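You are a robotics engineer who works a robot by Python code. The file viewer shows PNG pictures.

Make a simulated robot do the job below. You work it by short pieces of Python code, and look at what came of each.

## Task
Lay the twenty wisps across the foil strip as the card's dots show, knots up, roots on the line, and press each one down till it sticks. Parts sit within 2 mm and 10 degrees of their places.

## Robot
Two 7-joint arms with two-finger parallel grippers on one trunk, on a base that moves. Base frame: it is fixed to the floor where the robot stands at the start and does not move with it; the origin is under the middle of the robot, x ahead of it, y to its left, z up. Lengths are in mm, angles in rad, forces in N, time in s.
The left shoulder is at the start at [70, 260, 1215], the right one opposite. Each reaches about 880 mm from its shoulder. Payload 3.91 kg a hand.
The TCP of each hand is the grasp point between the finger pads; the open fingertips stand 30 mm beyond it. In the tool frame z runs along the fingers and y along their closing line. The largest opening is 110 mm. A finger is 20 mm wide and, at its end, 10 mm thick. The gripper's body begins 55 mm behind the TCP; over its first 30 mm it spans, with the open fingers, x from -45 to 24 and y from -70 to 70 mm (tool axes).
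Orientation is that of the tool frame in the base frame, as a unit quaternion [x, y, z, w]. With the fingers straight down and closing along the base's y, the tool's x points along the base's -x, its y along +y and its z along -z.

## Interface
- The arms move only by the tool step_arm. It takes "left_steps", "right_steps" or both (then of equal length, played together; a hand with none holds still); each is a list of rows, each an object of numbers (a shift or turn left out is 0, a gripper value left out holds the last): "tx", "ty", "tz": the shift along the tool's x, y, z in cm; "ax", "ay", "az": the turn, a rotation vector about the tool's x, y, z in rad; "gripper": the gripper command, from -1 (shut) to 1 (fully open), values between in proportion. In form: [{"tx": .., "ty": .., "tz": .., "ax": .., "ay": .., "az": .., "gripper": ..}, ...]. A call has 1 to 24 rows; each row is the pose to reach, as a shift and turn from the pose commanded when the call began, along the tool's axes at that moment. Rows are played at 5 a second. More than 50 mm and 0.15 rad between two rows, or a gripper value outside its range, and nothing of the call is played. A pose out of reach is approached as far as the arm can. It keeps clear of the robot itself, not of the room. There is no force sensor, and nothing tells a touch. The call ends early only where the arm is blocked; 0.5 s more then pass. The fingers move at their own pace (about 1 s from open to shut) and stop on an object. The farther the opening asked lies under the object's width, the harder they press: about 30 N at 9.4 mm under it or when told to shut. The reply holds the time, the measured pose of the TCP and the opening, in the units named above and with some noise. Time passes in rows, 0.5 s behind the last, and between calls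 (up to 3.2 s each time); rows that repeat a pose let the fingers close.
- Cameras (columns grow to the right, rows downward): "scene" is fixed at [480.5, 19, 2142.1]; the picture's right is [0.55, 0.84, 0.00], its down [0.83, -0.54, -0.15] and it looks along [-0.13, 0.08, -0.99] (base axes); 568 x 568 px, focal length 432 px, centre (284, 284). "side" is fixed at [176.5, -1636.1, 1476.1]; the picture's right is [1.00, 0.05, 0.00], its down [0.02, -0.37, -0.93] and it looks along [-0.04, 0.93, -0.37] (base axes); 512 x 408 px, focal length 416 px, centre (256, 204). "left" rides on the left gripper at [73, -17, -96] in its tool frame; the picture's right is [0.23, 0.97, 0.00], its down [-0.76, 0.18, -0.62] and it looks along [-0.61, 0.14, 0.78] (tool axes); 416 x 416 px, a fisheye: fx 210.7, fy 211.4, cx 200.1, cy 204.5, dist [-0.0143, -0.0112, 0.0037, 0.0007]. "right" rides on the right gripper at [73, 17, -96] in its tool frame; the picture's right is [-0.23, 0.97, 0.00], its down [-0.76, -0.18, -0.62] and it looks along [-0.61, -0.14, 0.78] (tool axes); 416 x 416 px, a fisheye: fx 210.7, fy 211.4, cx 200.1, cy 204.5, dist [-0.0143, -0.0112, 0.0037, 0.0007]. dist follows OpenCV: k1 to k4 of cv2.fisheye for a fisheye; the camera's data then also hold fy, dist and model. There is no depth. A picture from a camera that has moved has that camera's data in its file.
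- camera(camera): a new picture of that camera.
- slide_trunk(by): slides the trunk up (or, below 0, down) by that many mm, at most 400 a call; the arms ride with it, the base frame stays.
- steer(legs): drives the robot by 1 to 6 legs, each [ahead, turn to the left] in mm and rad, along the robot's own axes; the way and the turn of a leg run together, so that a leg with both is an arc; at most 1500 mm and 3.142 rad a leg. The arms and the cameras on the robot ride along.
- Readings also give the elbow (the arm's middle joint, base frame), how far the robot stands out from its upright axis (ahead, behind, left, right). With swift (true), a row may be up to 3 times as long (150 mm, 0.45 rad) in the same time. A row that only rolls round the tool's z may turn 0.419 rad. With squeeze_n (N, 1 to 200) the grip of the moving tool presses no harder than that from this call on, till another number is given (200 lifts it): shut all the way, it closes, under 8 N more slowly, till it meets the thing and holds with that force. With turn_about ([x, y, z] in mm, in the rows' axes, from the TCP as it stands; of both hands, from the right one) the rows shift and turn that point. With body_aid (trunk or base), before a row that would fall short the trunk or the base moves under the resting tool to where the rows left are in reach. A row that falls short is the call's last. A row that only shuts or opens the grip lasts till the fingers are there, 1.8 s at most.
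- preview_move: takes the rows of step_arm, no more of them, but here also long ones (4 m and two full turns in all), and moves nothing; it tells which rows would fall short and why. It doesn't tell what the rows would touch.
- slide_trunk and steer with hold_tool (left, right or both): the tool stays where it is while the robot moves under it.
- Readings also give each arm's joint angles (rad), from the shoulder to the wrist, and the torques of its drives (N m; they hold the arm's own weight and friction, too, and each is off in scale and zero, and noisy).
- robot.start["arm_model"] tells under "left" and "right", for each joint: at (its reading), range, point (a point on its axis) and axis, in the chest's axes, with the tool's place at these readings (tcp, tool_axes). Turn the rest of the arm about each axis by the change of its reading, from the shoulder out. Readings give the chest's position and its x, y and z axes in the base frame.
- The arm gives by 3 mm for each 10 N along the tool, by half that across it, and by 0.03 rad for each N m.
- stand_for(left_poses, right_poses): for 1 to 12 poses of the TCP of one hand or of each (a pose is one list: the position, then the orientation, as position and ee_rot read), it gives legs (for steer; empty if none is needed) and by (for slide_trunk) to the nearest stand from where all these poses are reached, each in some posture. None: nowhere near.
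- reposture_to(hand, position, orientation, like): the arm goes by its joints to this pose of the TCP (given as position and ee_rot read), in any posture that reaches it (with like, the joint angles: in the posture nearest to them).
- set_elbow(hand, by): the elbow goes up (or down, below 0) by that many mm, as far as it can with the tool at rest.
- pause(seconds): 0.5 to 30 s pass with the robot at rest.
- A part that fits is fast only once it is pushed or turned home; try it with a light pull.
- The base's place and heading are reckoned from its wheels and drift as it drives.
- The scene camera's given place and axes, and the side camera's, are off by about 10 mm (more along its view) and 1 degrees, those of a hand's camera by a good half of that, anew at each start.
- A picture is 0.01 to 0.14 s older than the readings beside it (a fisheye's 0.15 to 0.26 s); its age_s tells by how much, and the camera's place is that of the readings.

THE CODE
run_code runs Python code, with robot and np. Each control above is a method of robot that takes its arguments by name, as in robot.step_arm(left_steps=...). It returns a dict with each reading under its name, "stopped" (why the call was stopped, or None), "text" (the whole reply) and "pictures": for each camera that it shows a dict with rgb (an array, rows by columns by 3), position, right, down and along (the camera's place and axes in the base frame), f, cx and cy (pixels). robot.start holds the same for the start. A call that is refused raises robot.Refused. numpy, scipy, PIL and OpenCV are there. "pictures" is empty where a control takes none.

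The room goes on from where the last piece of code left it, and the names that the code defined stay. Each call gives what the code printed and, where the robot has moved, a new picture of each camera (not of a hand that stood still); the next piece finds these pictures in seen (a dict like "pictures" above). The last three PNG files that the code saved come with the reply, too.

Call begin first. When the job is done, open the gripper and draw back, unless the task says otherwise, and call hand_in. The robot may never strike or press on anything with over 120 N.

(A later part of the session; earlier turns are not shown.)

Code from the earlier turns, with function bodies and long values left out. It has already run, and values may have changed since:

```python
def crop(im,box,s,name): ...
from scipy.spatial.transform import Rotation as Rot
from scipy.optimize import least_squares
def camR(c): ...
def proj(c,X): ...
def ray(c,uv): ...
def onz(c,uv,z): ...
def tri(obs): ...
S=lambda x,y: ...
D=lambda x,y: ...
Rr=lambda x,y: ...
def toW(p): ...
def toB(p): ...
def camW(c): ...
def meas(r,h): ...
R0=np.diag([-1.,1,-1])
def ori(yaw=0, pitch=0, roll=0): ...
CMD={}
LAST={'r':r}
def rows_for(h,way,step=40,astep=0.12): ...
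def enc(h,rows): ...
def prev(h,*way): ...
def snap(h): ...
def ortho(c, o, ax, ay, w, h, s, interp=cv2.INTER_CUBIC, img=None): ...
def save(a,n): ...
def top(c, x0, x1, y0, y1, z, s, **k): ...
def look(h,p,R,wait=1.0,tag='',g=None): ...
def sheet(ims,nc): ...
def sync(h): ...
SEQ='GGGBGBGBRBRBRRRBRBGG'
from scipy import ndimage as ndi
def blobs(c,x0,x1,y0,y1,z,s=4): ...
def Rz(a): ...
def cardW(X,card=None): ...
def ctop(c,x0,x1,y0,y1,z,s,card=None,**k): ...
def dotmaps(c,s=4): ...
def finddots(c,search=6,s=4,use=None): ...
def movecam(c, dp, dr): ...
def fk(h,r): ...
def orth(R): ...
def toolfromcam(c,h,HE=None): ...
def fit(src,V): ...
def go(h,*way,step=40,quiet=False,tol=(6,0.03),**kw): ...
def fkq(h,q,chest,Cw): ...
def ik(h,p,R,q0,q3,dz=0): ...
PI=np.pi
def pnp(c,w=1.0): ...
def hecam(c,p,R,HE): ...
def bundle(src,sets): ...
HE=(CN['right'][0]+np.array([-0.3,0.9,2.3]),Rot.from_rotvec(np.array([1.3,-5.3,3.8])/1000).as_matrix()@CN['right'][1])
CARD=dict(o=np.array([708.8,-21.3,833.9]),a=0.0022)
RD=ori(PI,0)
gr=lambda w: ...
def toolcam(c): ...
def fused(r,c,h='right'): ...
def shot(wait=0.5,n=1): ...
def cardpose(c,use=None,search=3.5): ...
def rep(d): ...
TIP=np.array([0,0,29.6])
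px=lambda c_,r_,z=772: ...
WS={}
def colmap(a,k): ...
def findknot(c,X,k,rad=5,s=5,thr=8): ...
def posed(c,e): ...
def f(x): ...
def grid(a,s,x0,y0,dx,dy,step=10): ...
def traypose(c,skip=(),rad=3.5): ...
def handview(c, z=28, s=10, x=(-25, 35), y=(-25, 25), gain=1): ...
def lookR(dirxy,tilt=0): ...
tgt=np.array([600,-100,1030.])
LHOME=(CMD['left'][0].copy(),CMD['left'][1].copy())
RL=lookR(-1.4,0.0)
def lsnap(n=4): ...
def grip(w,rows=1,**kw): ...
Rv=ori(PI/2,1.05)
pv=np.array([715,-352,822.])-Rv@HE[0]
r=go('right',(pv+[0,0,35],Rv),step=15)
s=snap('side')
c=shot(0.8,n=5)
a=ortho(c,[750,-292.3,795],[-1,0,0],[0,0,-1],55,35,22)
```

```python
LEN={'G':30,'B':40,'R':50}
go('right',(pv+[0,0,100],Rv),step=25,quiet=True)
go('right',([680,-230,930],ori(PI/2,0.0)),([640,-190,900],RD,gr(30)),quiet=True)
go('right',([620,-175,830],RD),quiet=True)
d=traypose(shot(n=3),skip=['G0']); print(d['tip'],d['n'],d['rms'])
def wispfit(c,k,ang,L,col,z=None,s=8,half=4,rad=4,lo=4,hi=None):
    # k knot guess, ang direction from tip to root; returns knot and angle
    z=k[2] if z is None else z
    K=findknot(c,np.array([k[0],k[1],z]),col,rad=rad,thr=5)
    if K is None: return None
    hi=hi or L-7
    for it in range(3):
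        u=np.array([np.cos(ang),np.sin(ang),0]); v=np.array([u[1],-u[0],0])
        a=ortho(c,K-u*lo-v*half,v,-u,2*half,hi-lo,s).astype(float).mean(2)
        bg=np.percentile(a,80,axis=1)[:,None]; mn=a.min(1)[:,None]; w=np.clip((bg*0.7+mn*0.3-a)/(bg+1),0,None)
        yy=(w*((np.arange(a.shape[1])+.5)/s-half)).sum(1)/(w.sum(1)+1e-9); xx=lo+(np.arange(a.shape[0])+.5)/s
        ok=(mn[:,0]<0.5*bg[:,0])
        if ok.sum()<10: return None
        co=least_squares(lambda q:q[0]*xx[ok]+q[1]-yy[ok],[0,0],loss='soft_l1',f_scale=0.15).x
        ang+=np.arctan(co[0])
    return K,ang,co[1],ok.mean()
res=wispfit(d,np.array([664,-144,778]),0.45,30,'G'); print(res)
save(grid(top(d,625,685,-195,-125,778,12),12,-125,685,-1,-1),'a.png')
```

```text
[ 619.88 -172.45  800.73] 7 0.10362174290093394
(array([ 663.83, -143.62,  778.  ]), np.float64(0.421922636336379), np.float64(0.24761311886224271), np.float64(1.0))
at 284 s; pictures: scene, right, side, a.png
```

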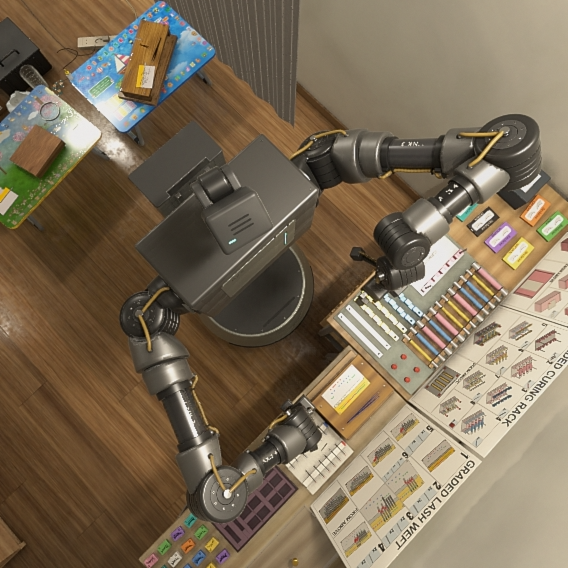

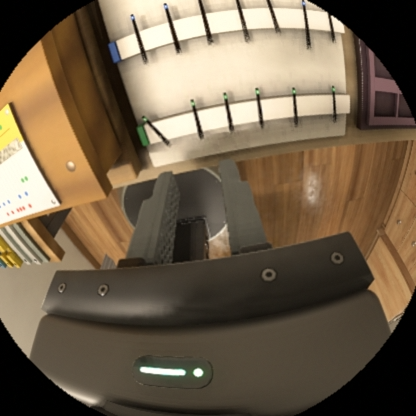

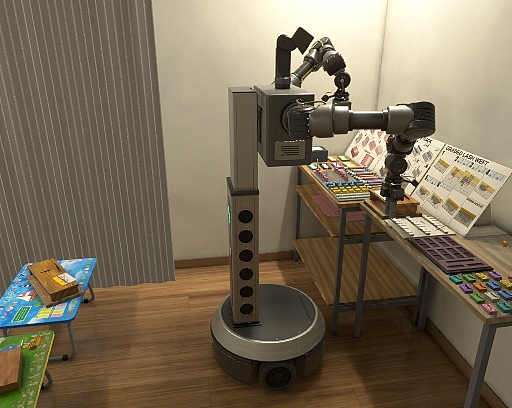

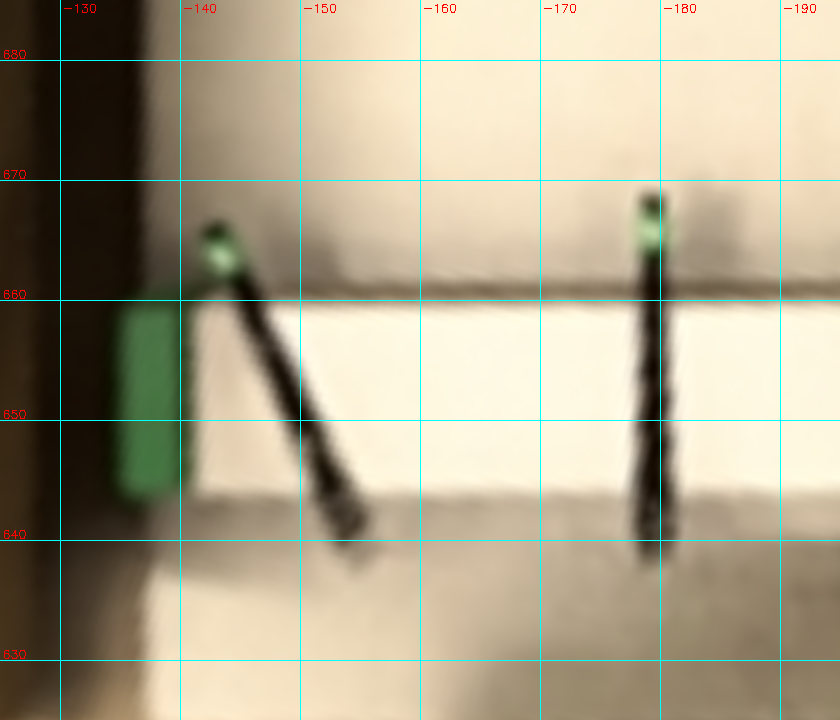

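```python
WS['G0']['k']=res[0]; WS['G0']['ang']=res[1]
ZR=778.0
def servo(tip,R,posefn,tol=(0.5,0.5,0.4),it=5,n=1,verbose=False):
    # bring the seen fingertip point to 'tip' (work frame)
    for i in range(it+1):
        d=posefn(shot(n=n)); e=np.asarray(tip)-(d['p']+d['R']@TIP)
        if verbose: print('  e',e,d['n'])
        if (np.abs(e)<np.array(tol)).all() or i==it: break
        if np.abs(e).max()>5: raise RuntimeError('large error %s'%e)
        go('right',(CMD['right'][0]+e*np.where(np.abs(e)>np.array(tol)*0.5,0.9,0),R),quiet=True)
    d['e']=e; return d
k=WS['G1']['k']; T=np.array([k[0]-14.5,k[1],ZR+3])
go('right',(T+[0,0,29.6+12],RD,gr(9)),quiet=True); go('right',(T+[0,0,29.6],),step=5,quiet=True)
d=servo(T,RD,traypose,tol=(0.8,0.5,1.0),verbose=True)
go('right',(CMD['right'][0]+[0,0,ZR-1.3-d['tip'][2]],),step=2,quiet=True)
d=traypose(shot(n=2)); print(d['tip'],d['p']-d['cmd'][0],d['r']['right_opening'])
r=grip(2.25); d1=traypose(shot(1.0,n=2),skip=['G1']); print(d1['tip'],r['right_opening'],d1['r']['right_opening'])
save(sheet([handview(d,z=29,gain=1.5),handview(d1,z=29,gain=1.5)],2),'a.png')
```

```text
e [-0.46 -2.13  0.73] 13
  e [-0.   0.2 -0.4] 13
[ 651.7  -179.2   778.08] [0.65 2.37 1.12] 8.0
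[ 651.72 -178.78  778.89] 2.1 2.1
at 292 s; pictures: scene, right, side, a.png
```

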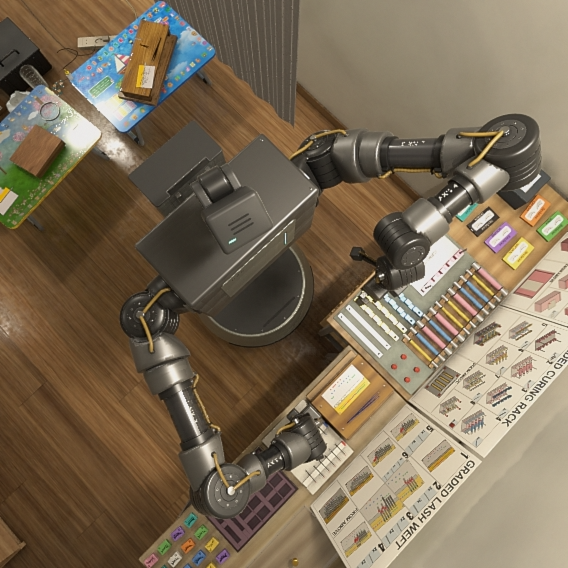

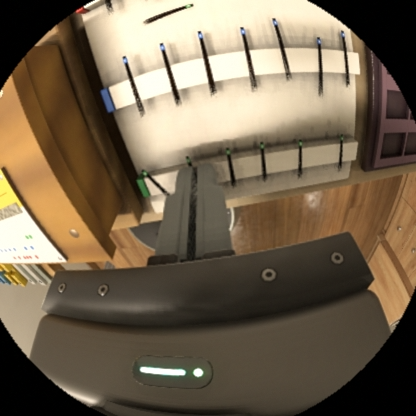

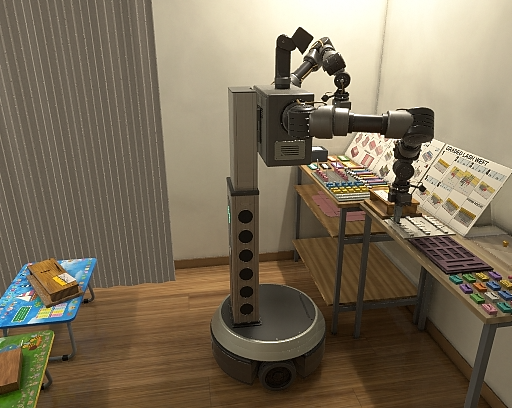

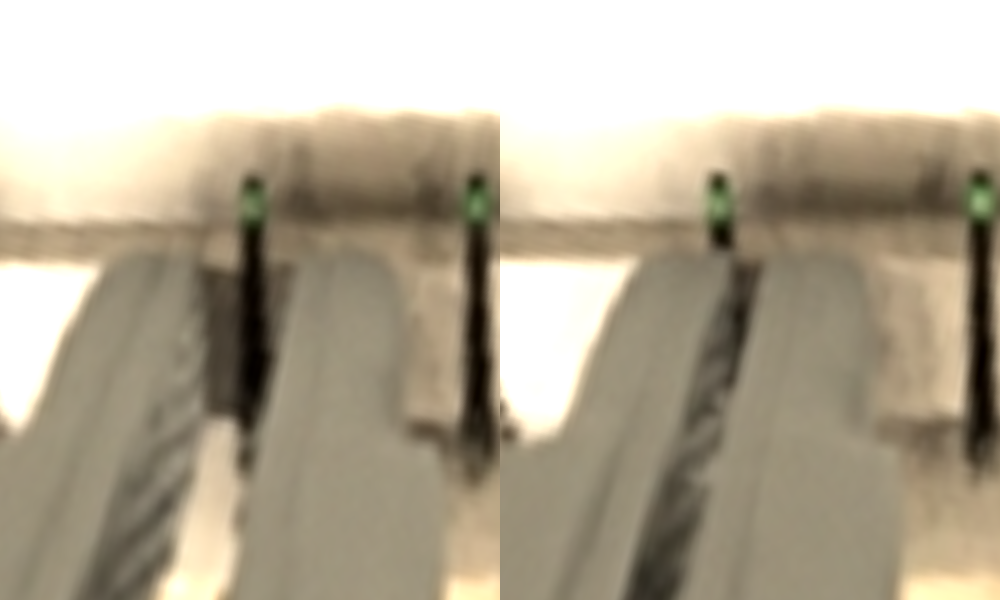

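```python
go('right',(CMD['right'][0]+[0,0,12],),step=4,quiet=True); grip(10)
d=traypose(shot(n=3),skip=['G1']); res=wispfit(d,WS['G1']['k']+[0,3,0],0,30,'G',hi=14); print(d['tip'],res)
WS['G1']['k']=res[0]; WS['G1']['ang']=res[1]
k=res[0]; T=np.array([671.6,k[1],ZR+3])
off=CMD['right'][0]-d['tip']
go('right',(T+off+[0,0,5],RD),quiet=True); go('right',(T+off,),step=5,quiet=True)
pf=lambda c:traypose(c,skip=['G1'])
d=servo(T,RD,pf,tol=(0.5,0.6,1.0),verbose=True)
go('right',(CMD['right'][0]+[0,0,ZR-2.5-d['tip'][2]],),step=2,quiet=True)
d=pf(shot(n=2)); print(d['tip'],d['p']-d['cmd'][0],d['r']['right_opening'])
save(handview(d,z=27,gain=1.5,x=(-40,20)),'a.png')
```

```text
[ 651.91 -179.42  788.34] (array([ 665.19, -176.1 ,  778.38]), np.float64(0.05075976148209133), np.float64(0.06946664156886355), np.float64(1.0))
  e [ 0.25  0.82 -0.28] 10
  e [0.   0.75 0.05] 13
  e [ 0.68 -0.02  0.2 ] 11
  e [-0.97 -0.02  0.38] 12
  e [ 0.45 -0.15 -0.31] 12
[ 670.61 -176.2   775.46] [-0.17  0.58 -0.36] 9.9
at 301 s; pictures: scene, right, side, a.png
```

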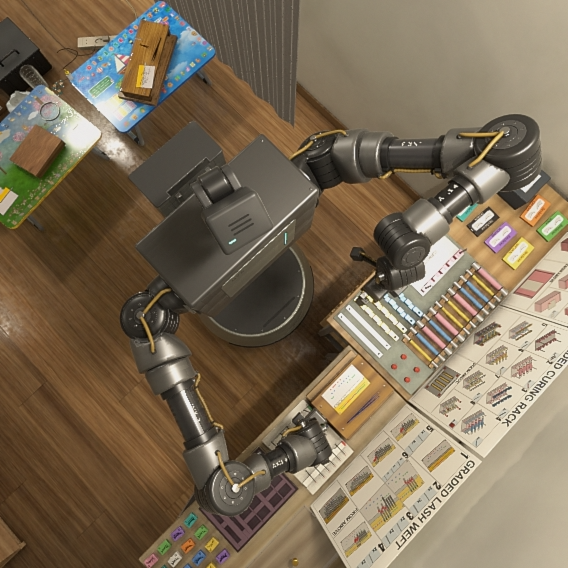

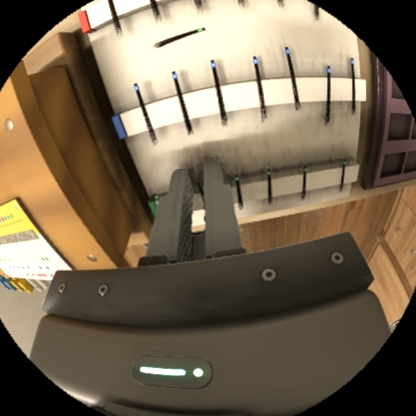

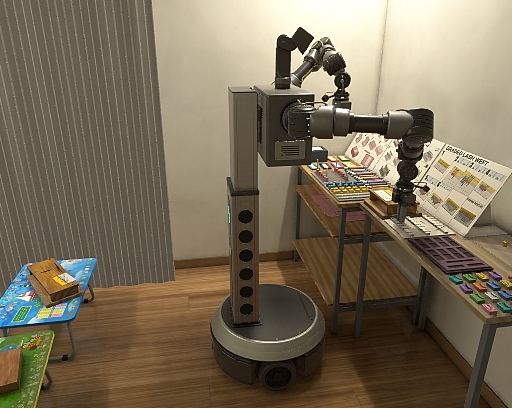

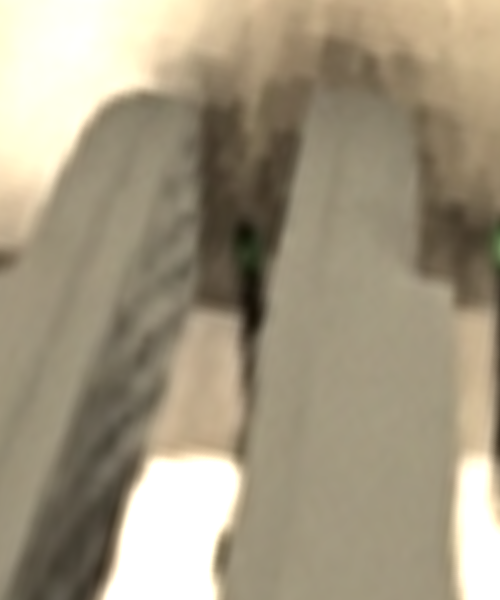

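```python
r=grip(2.25); d1=pf(shot(1.0,n=2)); print(d1['tip'],r['right_opening'],d1['r']['right_opening'])
go('right',(CMD['right'][0]+[0,0,10],),step=3,quiet=True)
go('right',(CMD['right'][0]+[-45,-10,3],),step=10,quiet=True)
d2=pf(shot(n=2)); print(d2['tip'],d2['r']['right_opening'])
save(sheet([handview(d1,z=27,gain=1.5,x=(-40,20)),top(d2,625,685,-200,-150,778,10)],2),'a.png')
```

```text
[ 670.76 -176.09  775.36] 2.5 2.5
[ 625.55 -184.73  788.25] 2.5
at 306 s; pictures: scene, right, side, a.png
```

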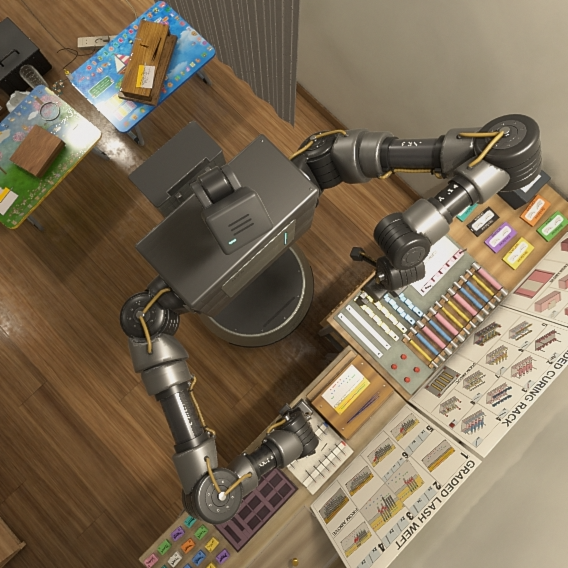

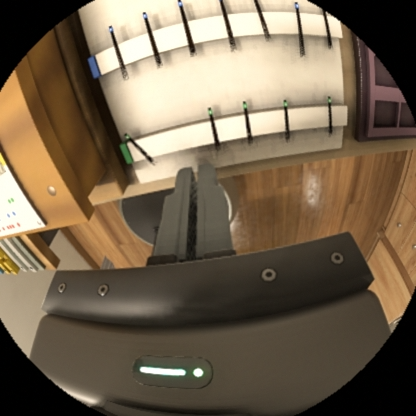

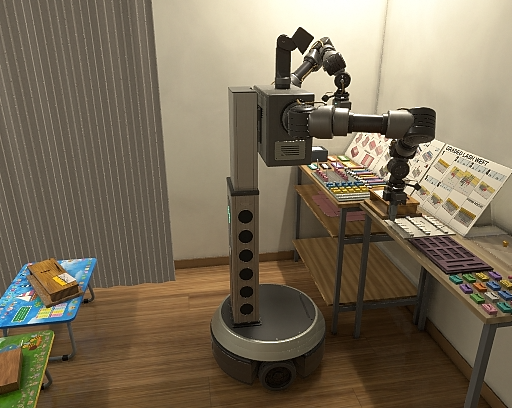

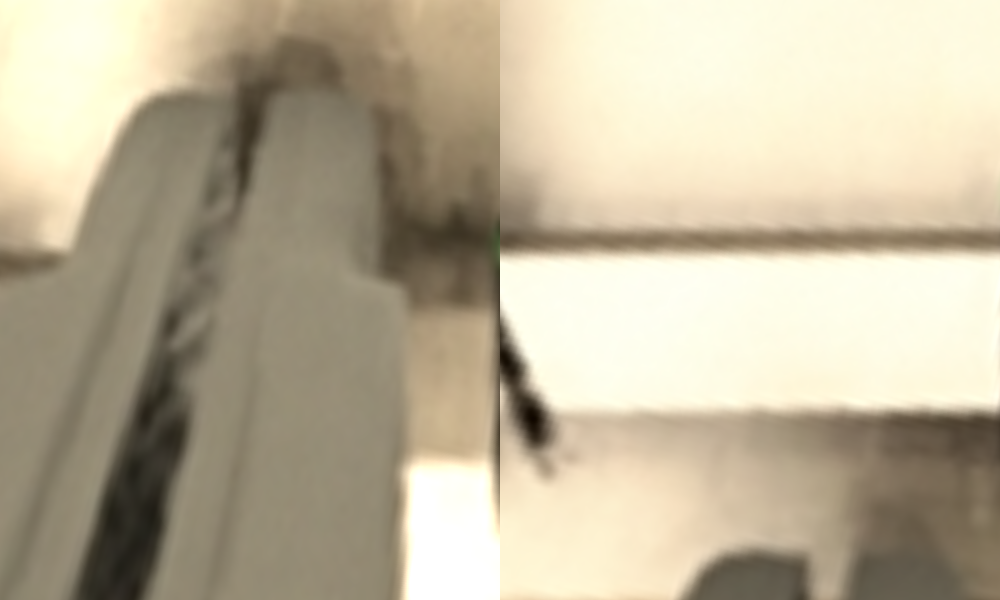

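```python
WS['G1']['on']=False
go('right',([690,-185,850],),([690,-185,930],),([690,-70,1060],),step=25)
tgt=np.array([690,-70,1030.]); RL=lookR(-1.4,0.0)
r=go('left',([580,160,1020],RL),(tgt-RL@np.array([70,-10,70]),RL))
print(r['left_elbow'])
r=go('left',(tgt+[-10,0,0]-RL@np.array([68,-17,-15]),RL),step=20)
c1=lsnap(); p1,R1=meas(robot.pause(seconds=0.5),'right')
a=ortho(c1,p1+R1@[20,0,10],-R1[:,0],R1[:,2],60,35,18)
save(grid(a*1.4,18,20,10,-1,1,step=5),'a.png')
```

```text
right at [ 692.39  -68.62 1059.  ] err [ 2.39  1.38 -1.  ] rot [-0.44 -3.98 -4.03] open 2.5 t 309.4
left at [667.57  -2.77 960.4 ] err [-0.68 -0.05  0.4 ] rot [-1.95  2.05 -0.78] open 110.1 t 314.6
[411.2, 565.4, 1041.1]
left at [664.59 -90.92 962.7 ] err [-1.2  -3.25  0.7 ] rot [0.05 2.   1.18] open 110.1 t 316.0
at 317 s; pictures: scene, right, left, side, a.png
```

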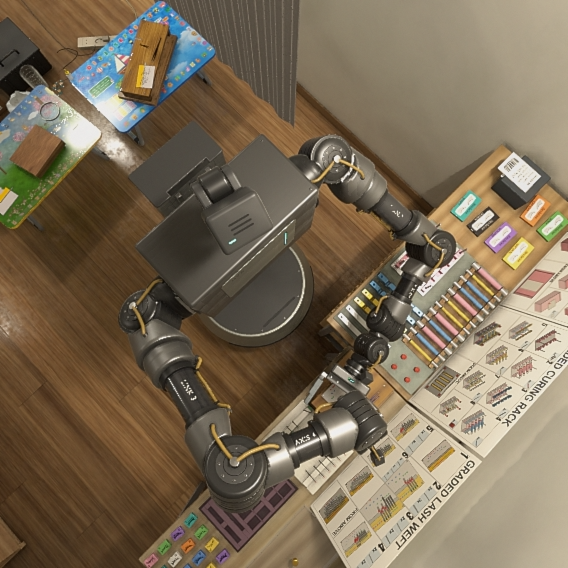

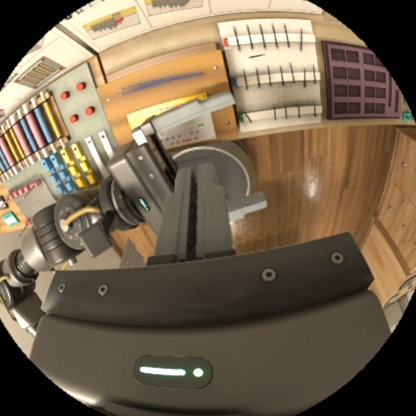

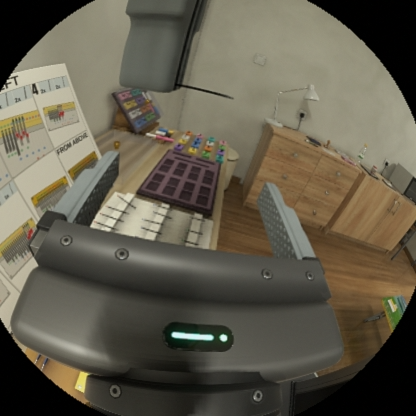

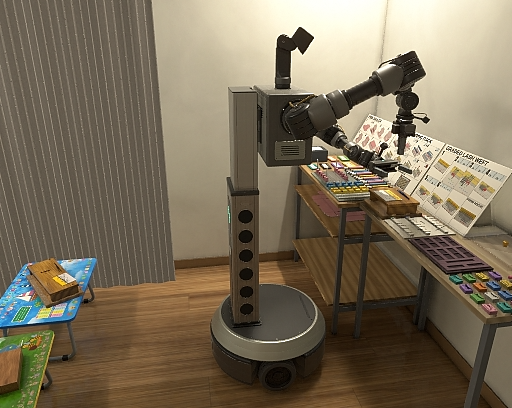

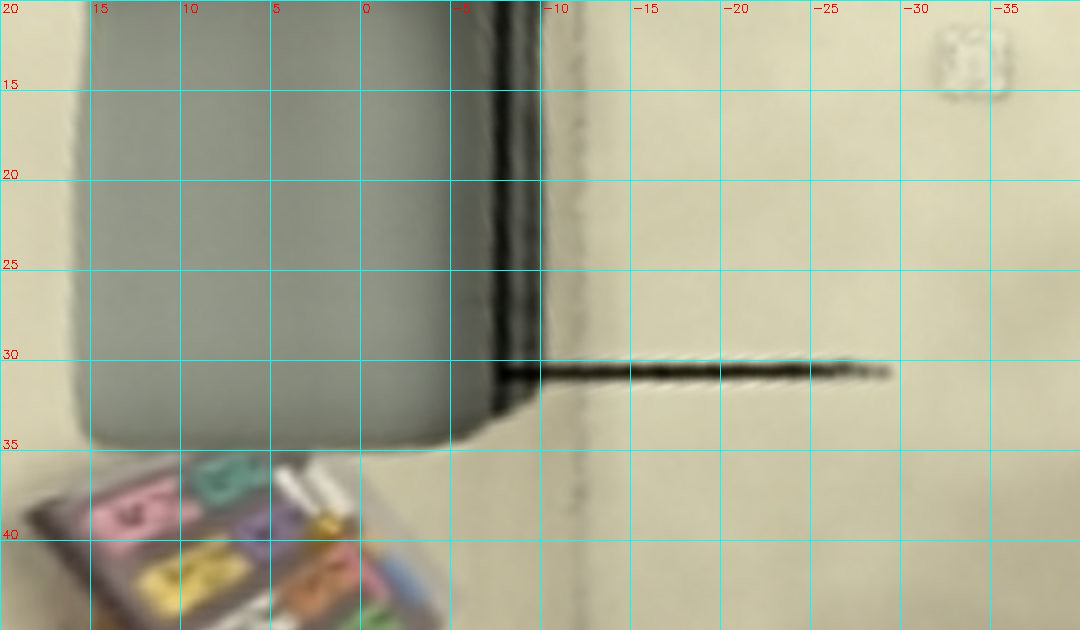

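```python
go('left',(tgt-RL@np.array([70,-10,90]),RL),([580,160,1020],RL),([520,220,1117],LHOME[1]),quiet=True)
sloty=lambda i:-(i-9.5)*5.0
def tilt(R,t): return Rot.from_euler('y',-t).as_matrix()@R
def incard(d,pt): return Rz(CARD['a']).T@(d['p']+d['R']@np.asarray(pt,float)-CARD['o'])
def cardservo(errfn,R,tol=(0.4,0.35,0.3),it=6,verbose=False,n=1,maxe=6):
    for i in range(it+1):
        d=cardpose(shot(n=n)); e=errfn(d)
        if verbose: print('  e',e,d['n'],'%.2f'%d['rms'])
        if d['n']<12 or d['rms']>0.3: raise RuntimeError('bad card fit')
        if (np.abs(e)<np.array(tol)).all() or i==it: break
        if np.abs(e).max()>maxe: raise RuntimeError('large error %s'%e)
        go('right',(CMD['right'][0]+e*np.where(np.abs(e)>np.array(tol)*0.5,0.8,0),R),quiet=True)
    d['e']=e; return d
Rp=tilt(RD,0.08); rp=np.array([-2.6,0,26.5]); edge=np.array([-10,0,29.6])
def cmdfor(i,zc,R,rp,edge):
    P_=cardW([-5,sloty(i),0])-R@rp; P_[2]=CARD['o'][2]+zc-(R@edge)[2]; return P_
def errfn(i,zc,rp,edge):
    def f(d):
        a=incard(d,rp); return np.array([-5-a[0],sloty(i)-a[1],zc-incard(d,edge)[2]])
    return f
P_=cmdfor(0,4,Rp,rp,edge)
go('right',(P_+[0,0,30],Rp),step=25,quiet=True); go('right',(P_,),step=8,quiet=True)
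d=cardservo(errfn(0,4,rp,edge),Rp,tol=(0.6,0.5,0.8),verbose=True)
save(ctop(d,-70,20,-65,70,0,7),'a.png')
```

```text
e [-0.52 -0.26  1.07] 35 0.08
  e [-0.51 -0.41  0.26] 34 0.06
at 329 s; pictures: scene, right, left, side, a.png
```

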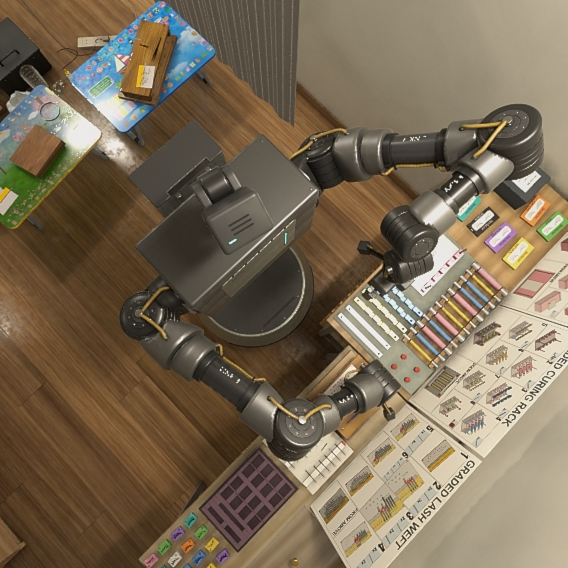

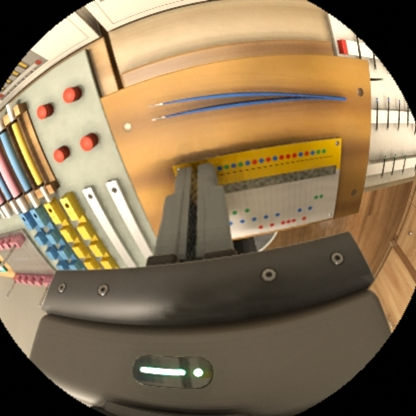

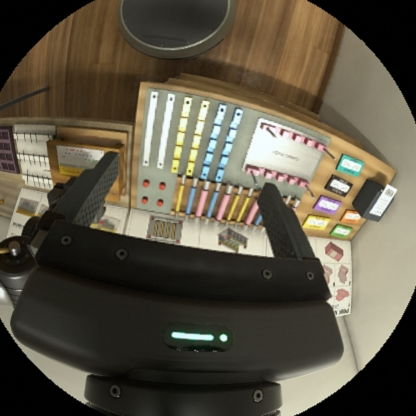

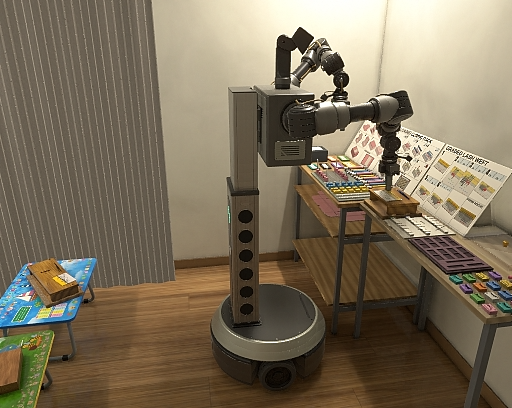

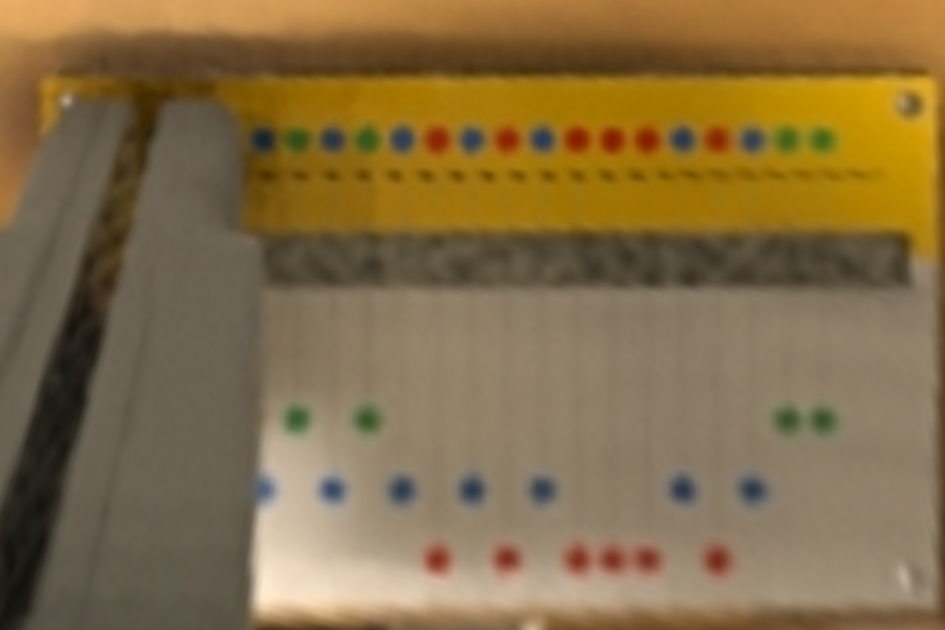

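```python
go('right',(CMD['right'][0]+[-0.4,-0.3,-3],),step=2,quiet=True)
d=cardservo(errfn(0,0.6,rp,edge),Rp,tol=(0.5,0.35,0.5),verbose=True)
r=grip(7.5); d1=cardpose(shot(0.6)); print(d1['r']['right_opening'],errfn(0,0.6,rp,edge)(d1))
go('right',(CMD['right'][0]+[0,0,10],),step=3,quiet=True)
go('right',(cardW([-45,25,45]),RD),step=15,quiet=True)
d=cardpose(shot(n=3))
def slotfit(d,i,verbose=True):
    k=SEQ[i]; res=wispfit(d,cardW([-8,sloty(i),1.0]),CARD['a'],LEN[k],k,half=2.6,rad=3.2,lo=14)
    if res is None: return None
    K=Rz(CARD['a']).T@(res[0]-CARD['o']); return np.array([K[0]+8,K[1]-sloty(i),np.degrees(res[1]-CARD['a']),res[2]])
print(slotfit(d,0))
save(ctop(d,-50,10,15,65,0.8,14),'a.png')
```

```text
e [0.75 0.83 0.32] 34 0.07
  e [0.32 0.58 0.09] 35 0.07
  e [-0.39 -0.16 -0.45] 34 0.06
7.1 [-0.51 -0.3  -0.23]
[ 1.35  0.23 -0.73  0.28]
at 336 s; pictures: scene, right, side, a.png
```

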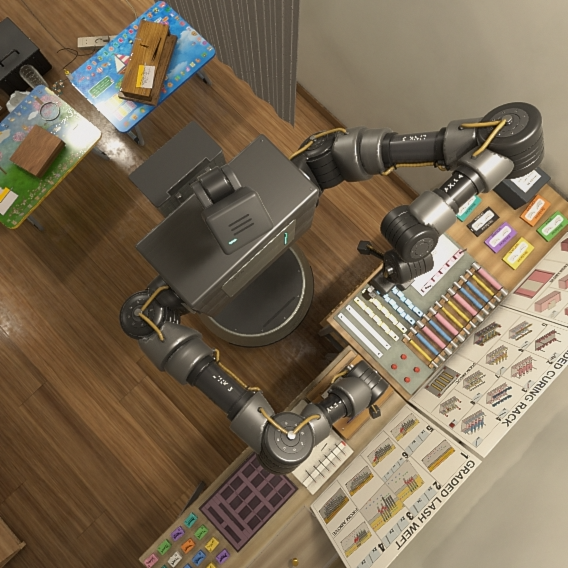

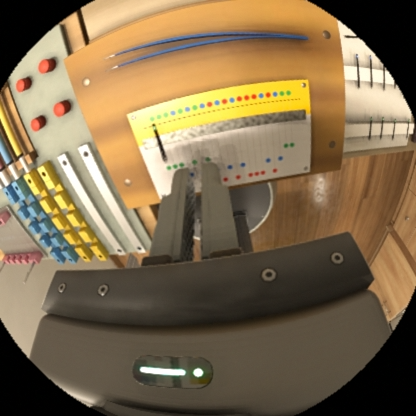

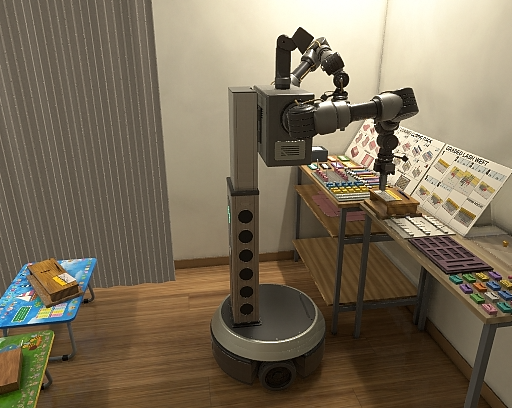

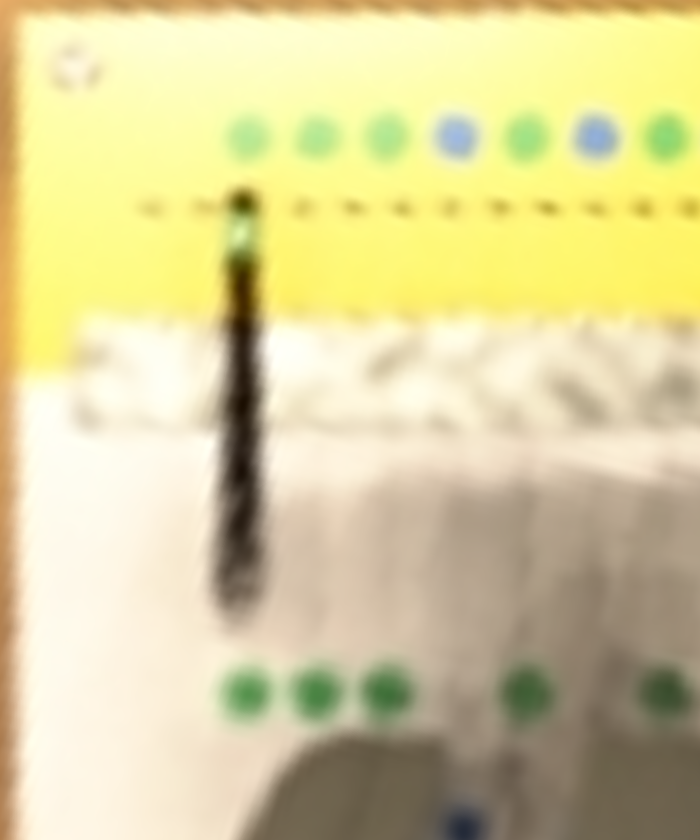

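```python
go('right',([700,-30,900],RD),quiet=True)
go('right',([705,-30,900],ori(PI/2,0)),([705,-30,900],ori(0.2,0)))
print(LAST['r']['right_joint angles'])
for p in([706,26,865],[706,-69,865],[690,26,865],[690,-69,865]): prev('right',(p,ori(0,0.0)),(p,tilt(R0,0.06)))
for p in([671,-150,805],[671,-290,805],[815,-156,805],[815,-275,805]): prev('right',([700,-160,900],R0),(p,R0))
```

```text
right at [705.52 -28.41 900.6 ] err [0.52 1.59 0.6 ] rot [-1.98  2.02 -5.67] open 7.1 t 342.6
[1.642, 0.07, -1.881, 1.401, -1.283, 0.12, 2.704]
every row is in reach
every row is in reach
every row is in reach
every row is in reach
every row is in reach
every row is in reach
every row is in reach
every row is in reach
at 343 s; pictures: scene, right, side
```

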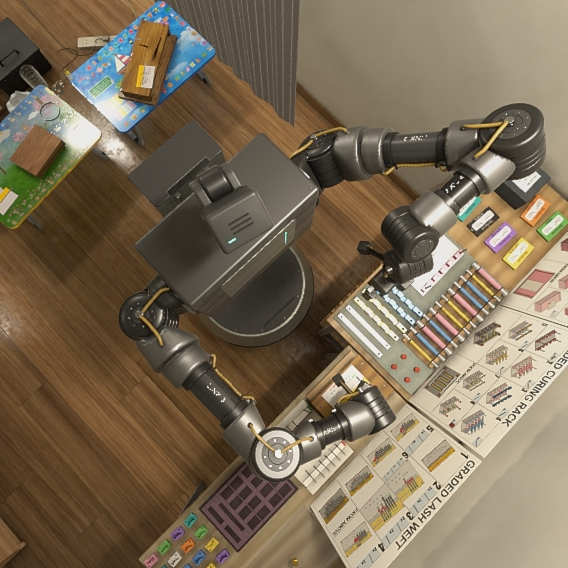

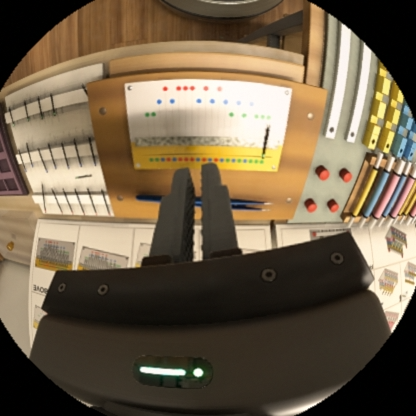

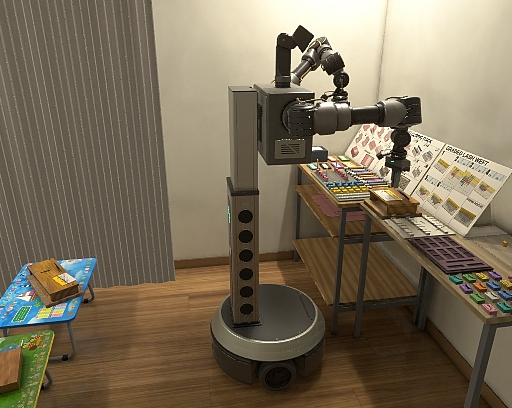

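```python
def tipto(X,R=R0,pt=TIP): return cardW(X)-R@pt
def tiperr(X,pt=TIP): return lambda d: np.asarray(X,float)-incard(d,pt)
go('right',(tipto([8.5,44,15]),R0,-1.0),step=15,quiet=True)
go('right',(tipto([8.5,44,3]),),step=4,quiet=True)
d=cardservo(tiperr([8.2,44,2.5]),R0,tol=(0.5,1,0.8),verbose=True)
go('right',(CMD['right'][0]+[0,0,-d['tip'][2]-0.2],),step=2,quiet=True)
d=cardpose(shot(n=2)); print(d['tip'],slotfit(d,0)); ims=[ctop(d,-40,10,30,65,0.8,12)]
for it in range(8):
    go('right',(CMD['right'][0]+[-0.6,0,-0.3 if d['tip'][2]>0.3 else 0],),quiet=True)
    d=cardpose(shot(n=2)); f=slotfit(d,0); print(d['tip'],f)
    if f is None or f[0]<0.45 or d['tip'][0]<4.5: break
ims.append(ctop(d,-40,10,30,65,0.8,12)); save(sheet(ims,2)*1.0,'a.png')
```

```text
e [-0.31 -0.88 -0.29] 40 0.08
[ 9.07 44.2   0.24] None
[ 9.07 44.21  0.27] None
at 348 s; pictures: scene, right, side, a.png
```

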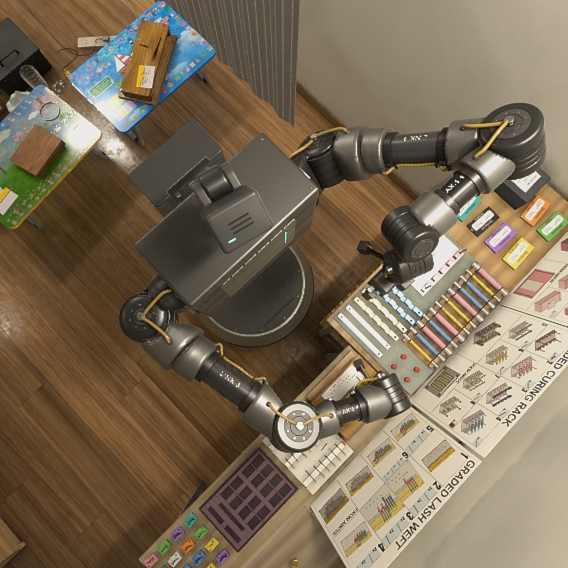

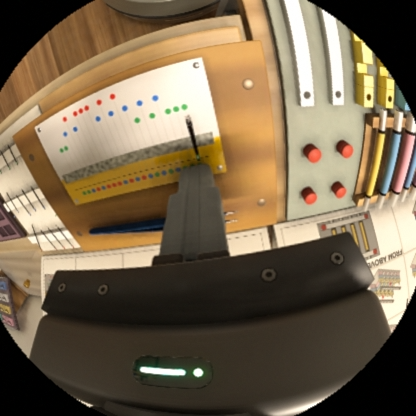

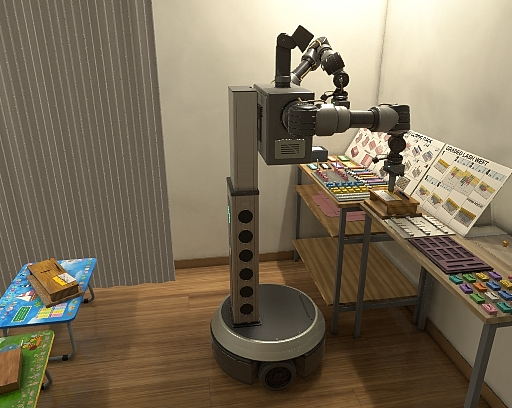

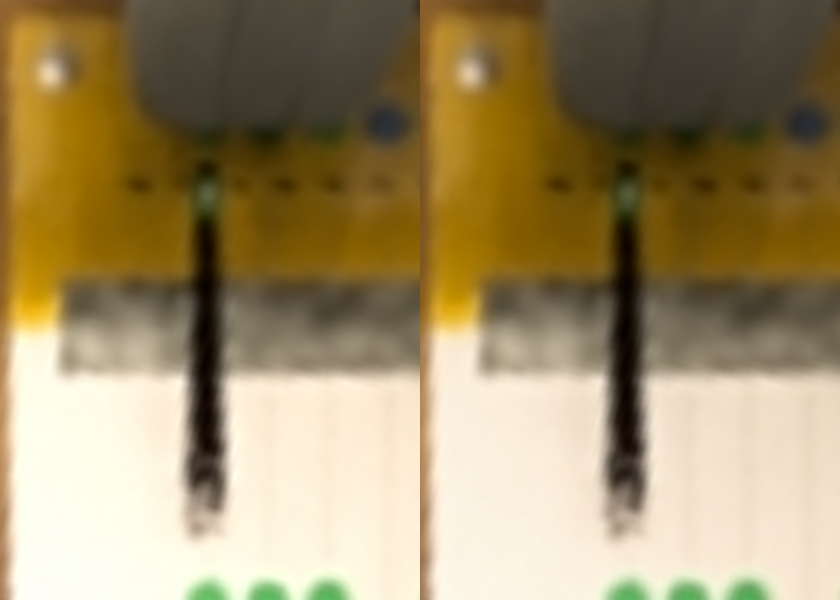

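```python
KC={'G':np.array([.45,.8,.4]),'B':np.array([.35,.5,.85]),'R':np.array([.9,.3,.25])}
def findknot(c,X,k,rad=5,s=5,thr=8,ret=False):
    a=top(c,X[0]-rad-3,X[0]+rad+3,X[1]-rad-3,X[1]+rad+3,X[2],s).astype(float)
    px_=a.reshape(-1,3); L=px_.sum(1); bg=np.median(px_[L>=np.percentile(L,50)],0); b=bg/np.linalg.norm(bg)
    v=KC[k]-(KC[k]@b)*b; v/=np.linalg.norm(v)
    m=ndi.gaussian_filter(a@v,0.4*s); n=3*s; mm=m[n:-n,n:-n]; i,j=np.array(np.unravel_index(mm.argmax(),mm.shape))+n
    if m[i,j]<thr or min(i,j)==n or max(i,j)==m.shape[0]-n-1: return None
    w=np.maximum(m[i-n:i+n+1,j-n:j+n+1]-0.4*m[i,j],0); ci,cj=ndi.center_of_mass(w)
    return np.array([X[0]+rad+3-(i-n+ci+.5)/s,X[1]+rad+3-(j-n+cj+.5)/s,X[2]])
def slotfit(d,i,dx=0):
    k=SEQ[i]; res=wispfit(d,cardW([-8+dx,sloty(i),1.1]),CARD['a'],LEN[k],k,half=2.6,rad=3.2,lo=4)
    if res is None: return None
    K=Rz(CARD['a']).T@(res[0]-CARD['o']); return np.array([K[0]+8,K[1]-sloty(i)-res[2],np.degrees(res[1]-CARD['a'])])
print(slotfit(d,0))
for it in range(10):
    go('right',(CMD['right'][0]+[-1.0 if d['tip'][0]>7.3 else -0.5,0,-0.3 if d['tip'][2]>0.45 else 0],),quiet=True)
    d=cardpose(shot(n=2)); f=slotfit(d,0); print(d['tip'],f)
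    if f is None or f[0]<0.5 or d['tip'][0]<4.3: break
save(ctop(d,-40,10,30,65,0.8,12),'a.png')
```

```text
[ 1.47  0.26 -0.35]
[ 7.83 44.47  0.24] [ 1.56  0.23 -0.44]
[ 6.47 44.7   0.75] [ 1.73  0.32 -0.04]
[ 5.13 44.9   0.58] None
at 351 s; pictures: scene, right, side, a.png
```

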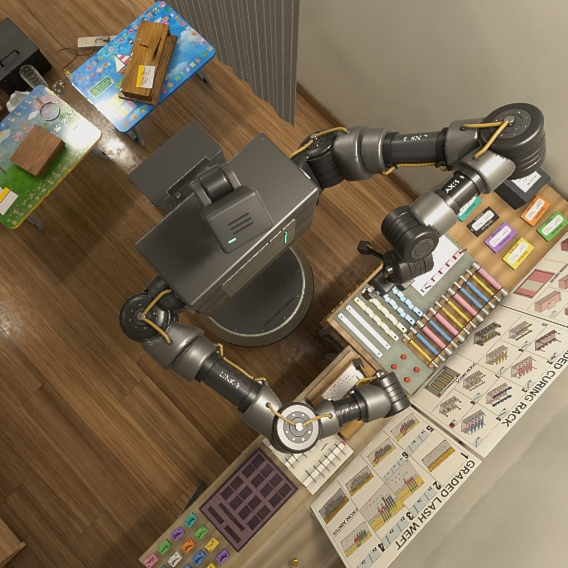

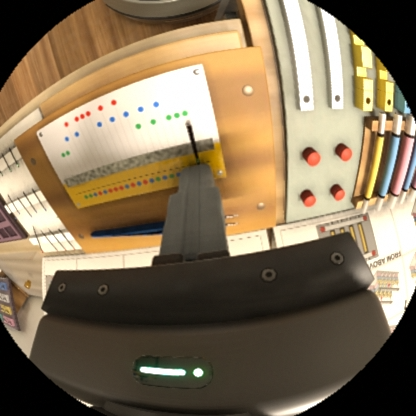

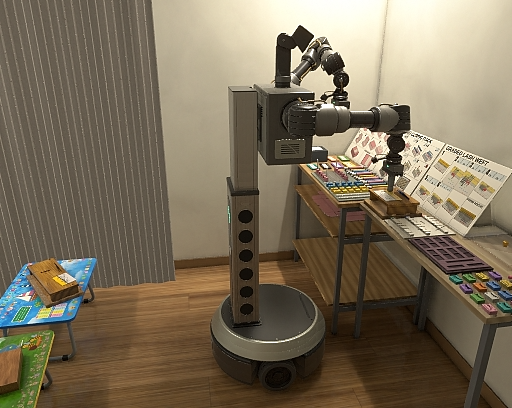

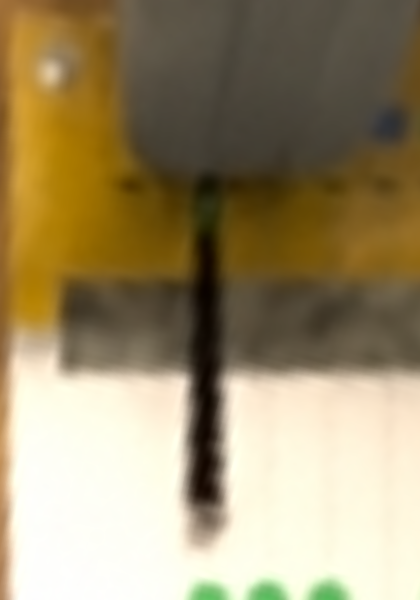

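```python
go('right',(CMD['right'][0]+[3,0,2],),(tipto([25,40,15]),),step=5,quiet=True)
d=cardpose(shot(n=3)); print(d['tip'],slotfit(d,0)); a=ctop(d,-45,10,30,65,0.8,12)
go('right',(tipto([55,30,15]),),step=10,quiet=True)
d=cardpose(shot(n=3)); print(d['tip'],slotfit(d,0))
save(sheet([a,ctop(d,-45,10,30,65,0.8,12)],2),'a.png')
```

```text
[24.9  40.17 14.33] [ 0.31  0.23 -0.5 ]
[55.24 30.4  15.71] [ 0.07  0.22 -0.43]
at 355 s; pictures: scene, right, side, a.png
```

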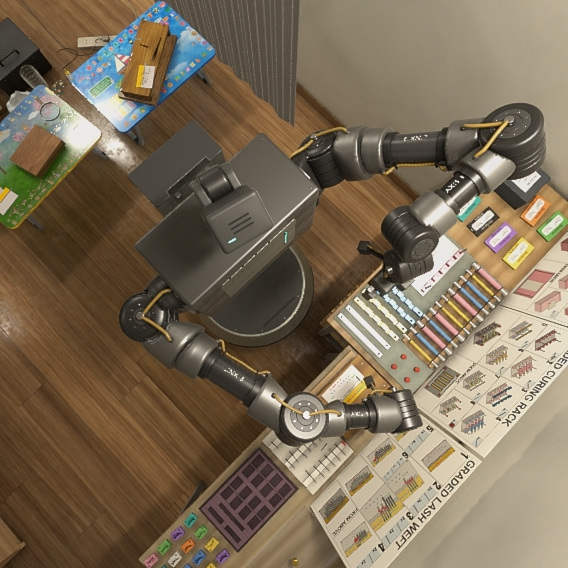

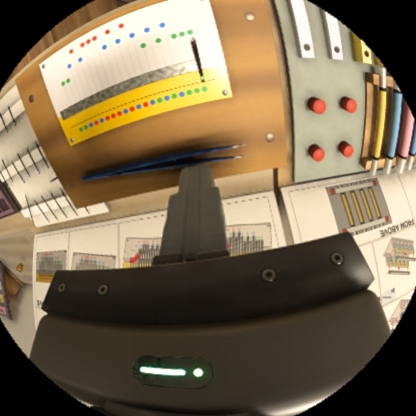

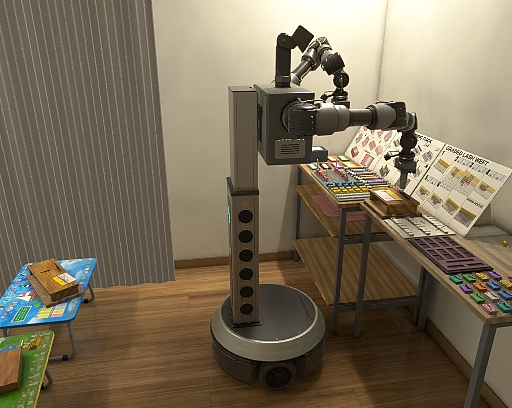

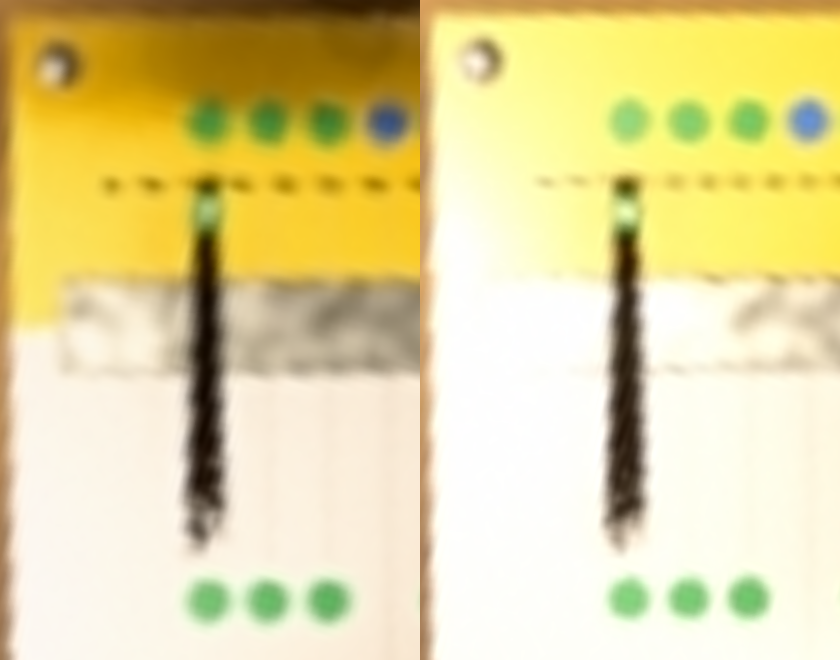

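```python
X=np.array([-17,sloty(0)-5.5,3.0])
go('right',(tipto(X+[0,0,10]),R0,-1.0),step=15,quiet=True); go('right',(tipto(X),),step=4,quiet=True)
d=cardservo(tiperr(X),R0,tol=(1,0.7,1.0),verbose=True); base=CMD['right'][0]-[0,0,d['tip'][2]]
for z in(1.2,0.3,-0.7,-1.7,-2.7,-3.7,-4.5):
    go('right',(base+[0,0,z],),quiet=True,tol=(8,0.04)); d=cardpose(shot()); print(z,d['tip'],d['r']['right_joint torques'][:4],Rot.from_matrix(d['R']@R0.T).as_rotvec()*1000)
robot.pause(seconds=1.5); d=cardpose(shot()); print(d['tip'])
go('right',(base+[0,0,2],),step=2,quiet=True); go('right',(base+[0,0,12],),(tipto([30,40,15]),),step=8,quiet=True)
d=cardpose(shot(n=3)); print(d['tip'],slotfit(d,0)); save(ctop(d,-45,10,30,65,0.8,12),'a.png')
```

```text
e [ 0.54 -0.87  0.  ] 33 0.08
  e [-0.3  -0.21  0.02] 33 0.07
1.2 [-17.08  41.66   1.52] [21.67, -0.73, 6.48, -1.04] [ 1.02  3.26 -1.01]
0.3 [-17.07  41.71   1.32] [21.45, -1.08, 6.63, -0.78] [ 1.45  2.98 -1.02]
-0.7 [-17.05  41.7    1.15] [19.71, -0.12, 5.15, -1.04] [ 1.45  2.33 -1.18]
-1.7 [-17.04  41.73   1.14] [20.04, -0.99, 6.0, -1.64] [ 0.08  4.71 -1.26]
-2.7 [-17.05  41.7    1.  ] [18.79, -0.37, 5.67, -1.23] [ 1.67  2.05 -0.96]
-3.7 [-17.06  41.72   0.84] [17.78, -0.5, 5.28, -0.38] [ 2.1   1.34 -0.93]
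-4.5 [-17.05  41.76   0.59] [16.91, -3.03, 5.59, -0.37] [-1.16  0.72 -1.94]
[-17.04  41.78   0.63]
[30.56 40.21 15.74] [ 0.18  0.28 -0.31]
at 371 s; pictures: scene, right, side, a.png
```

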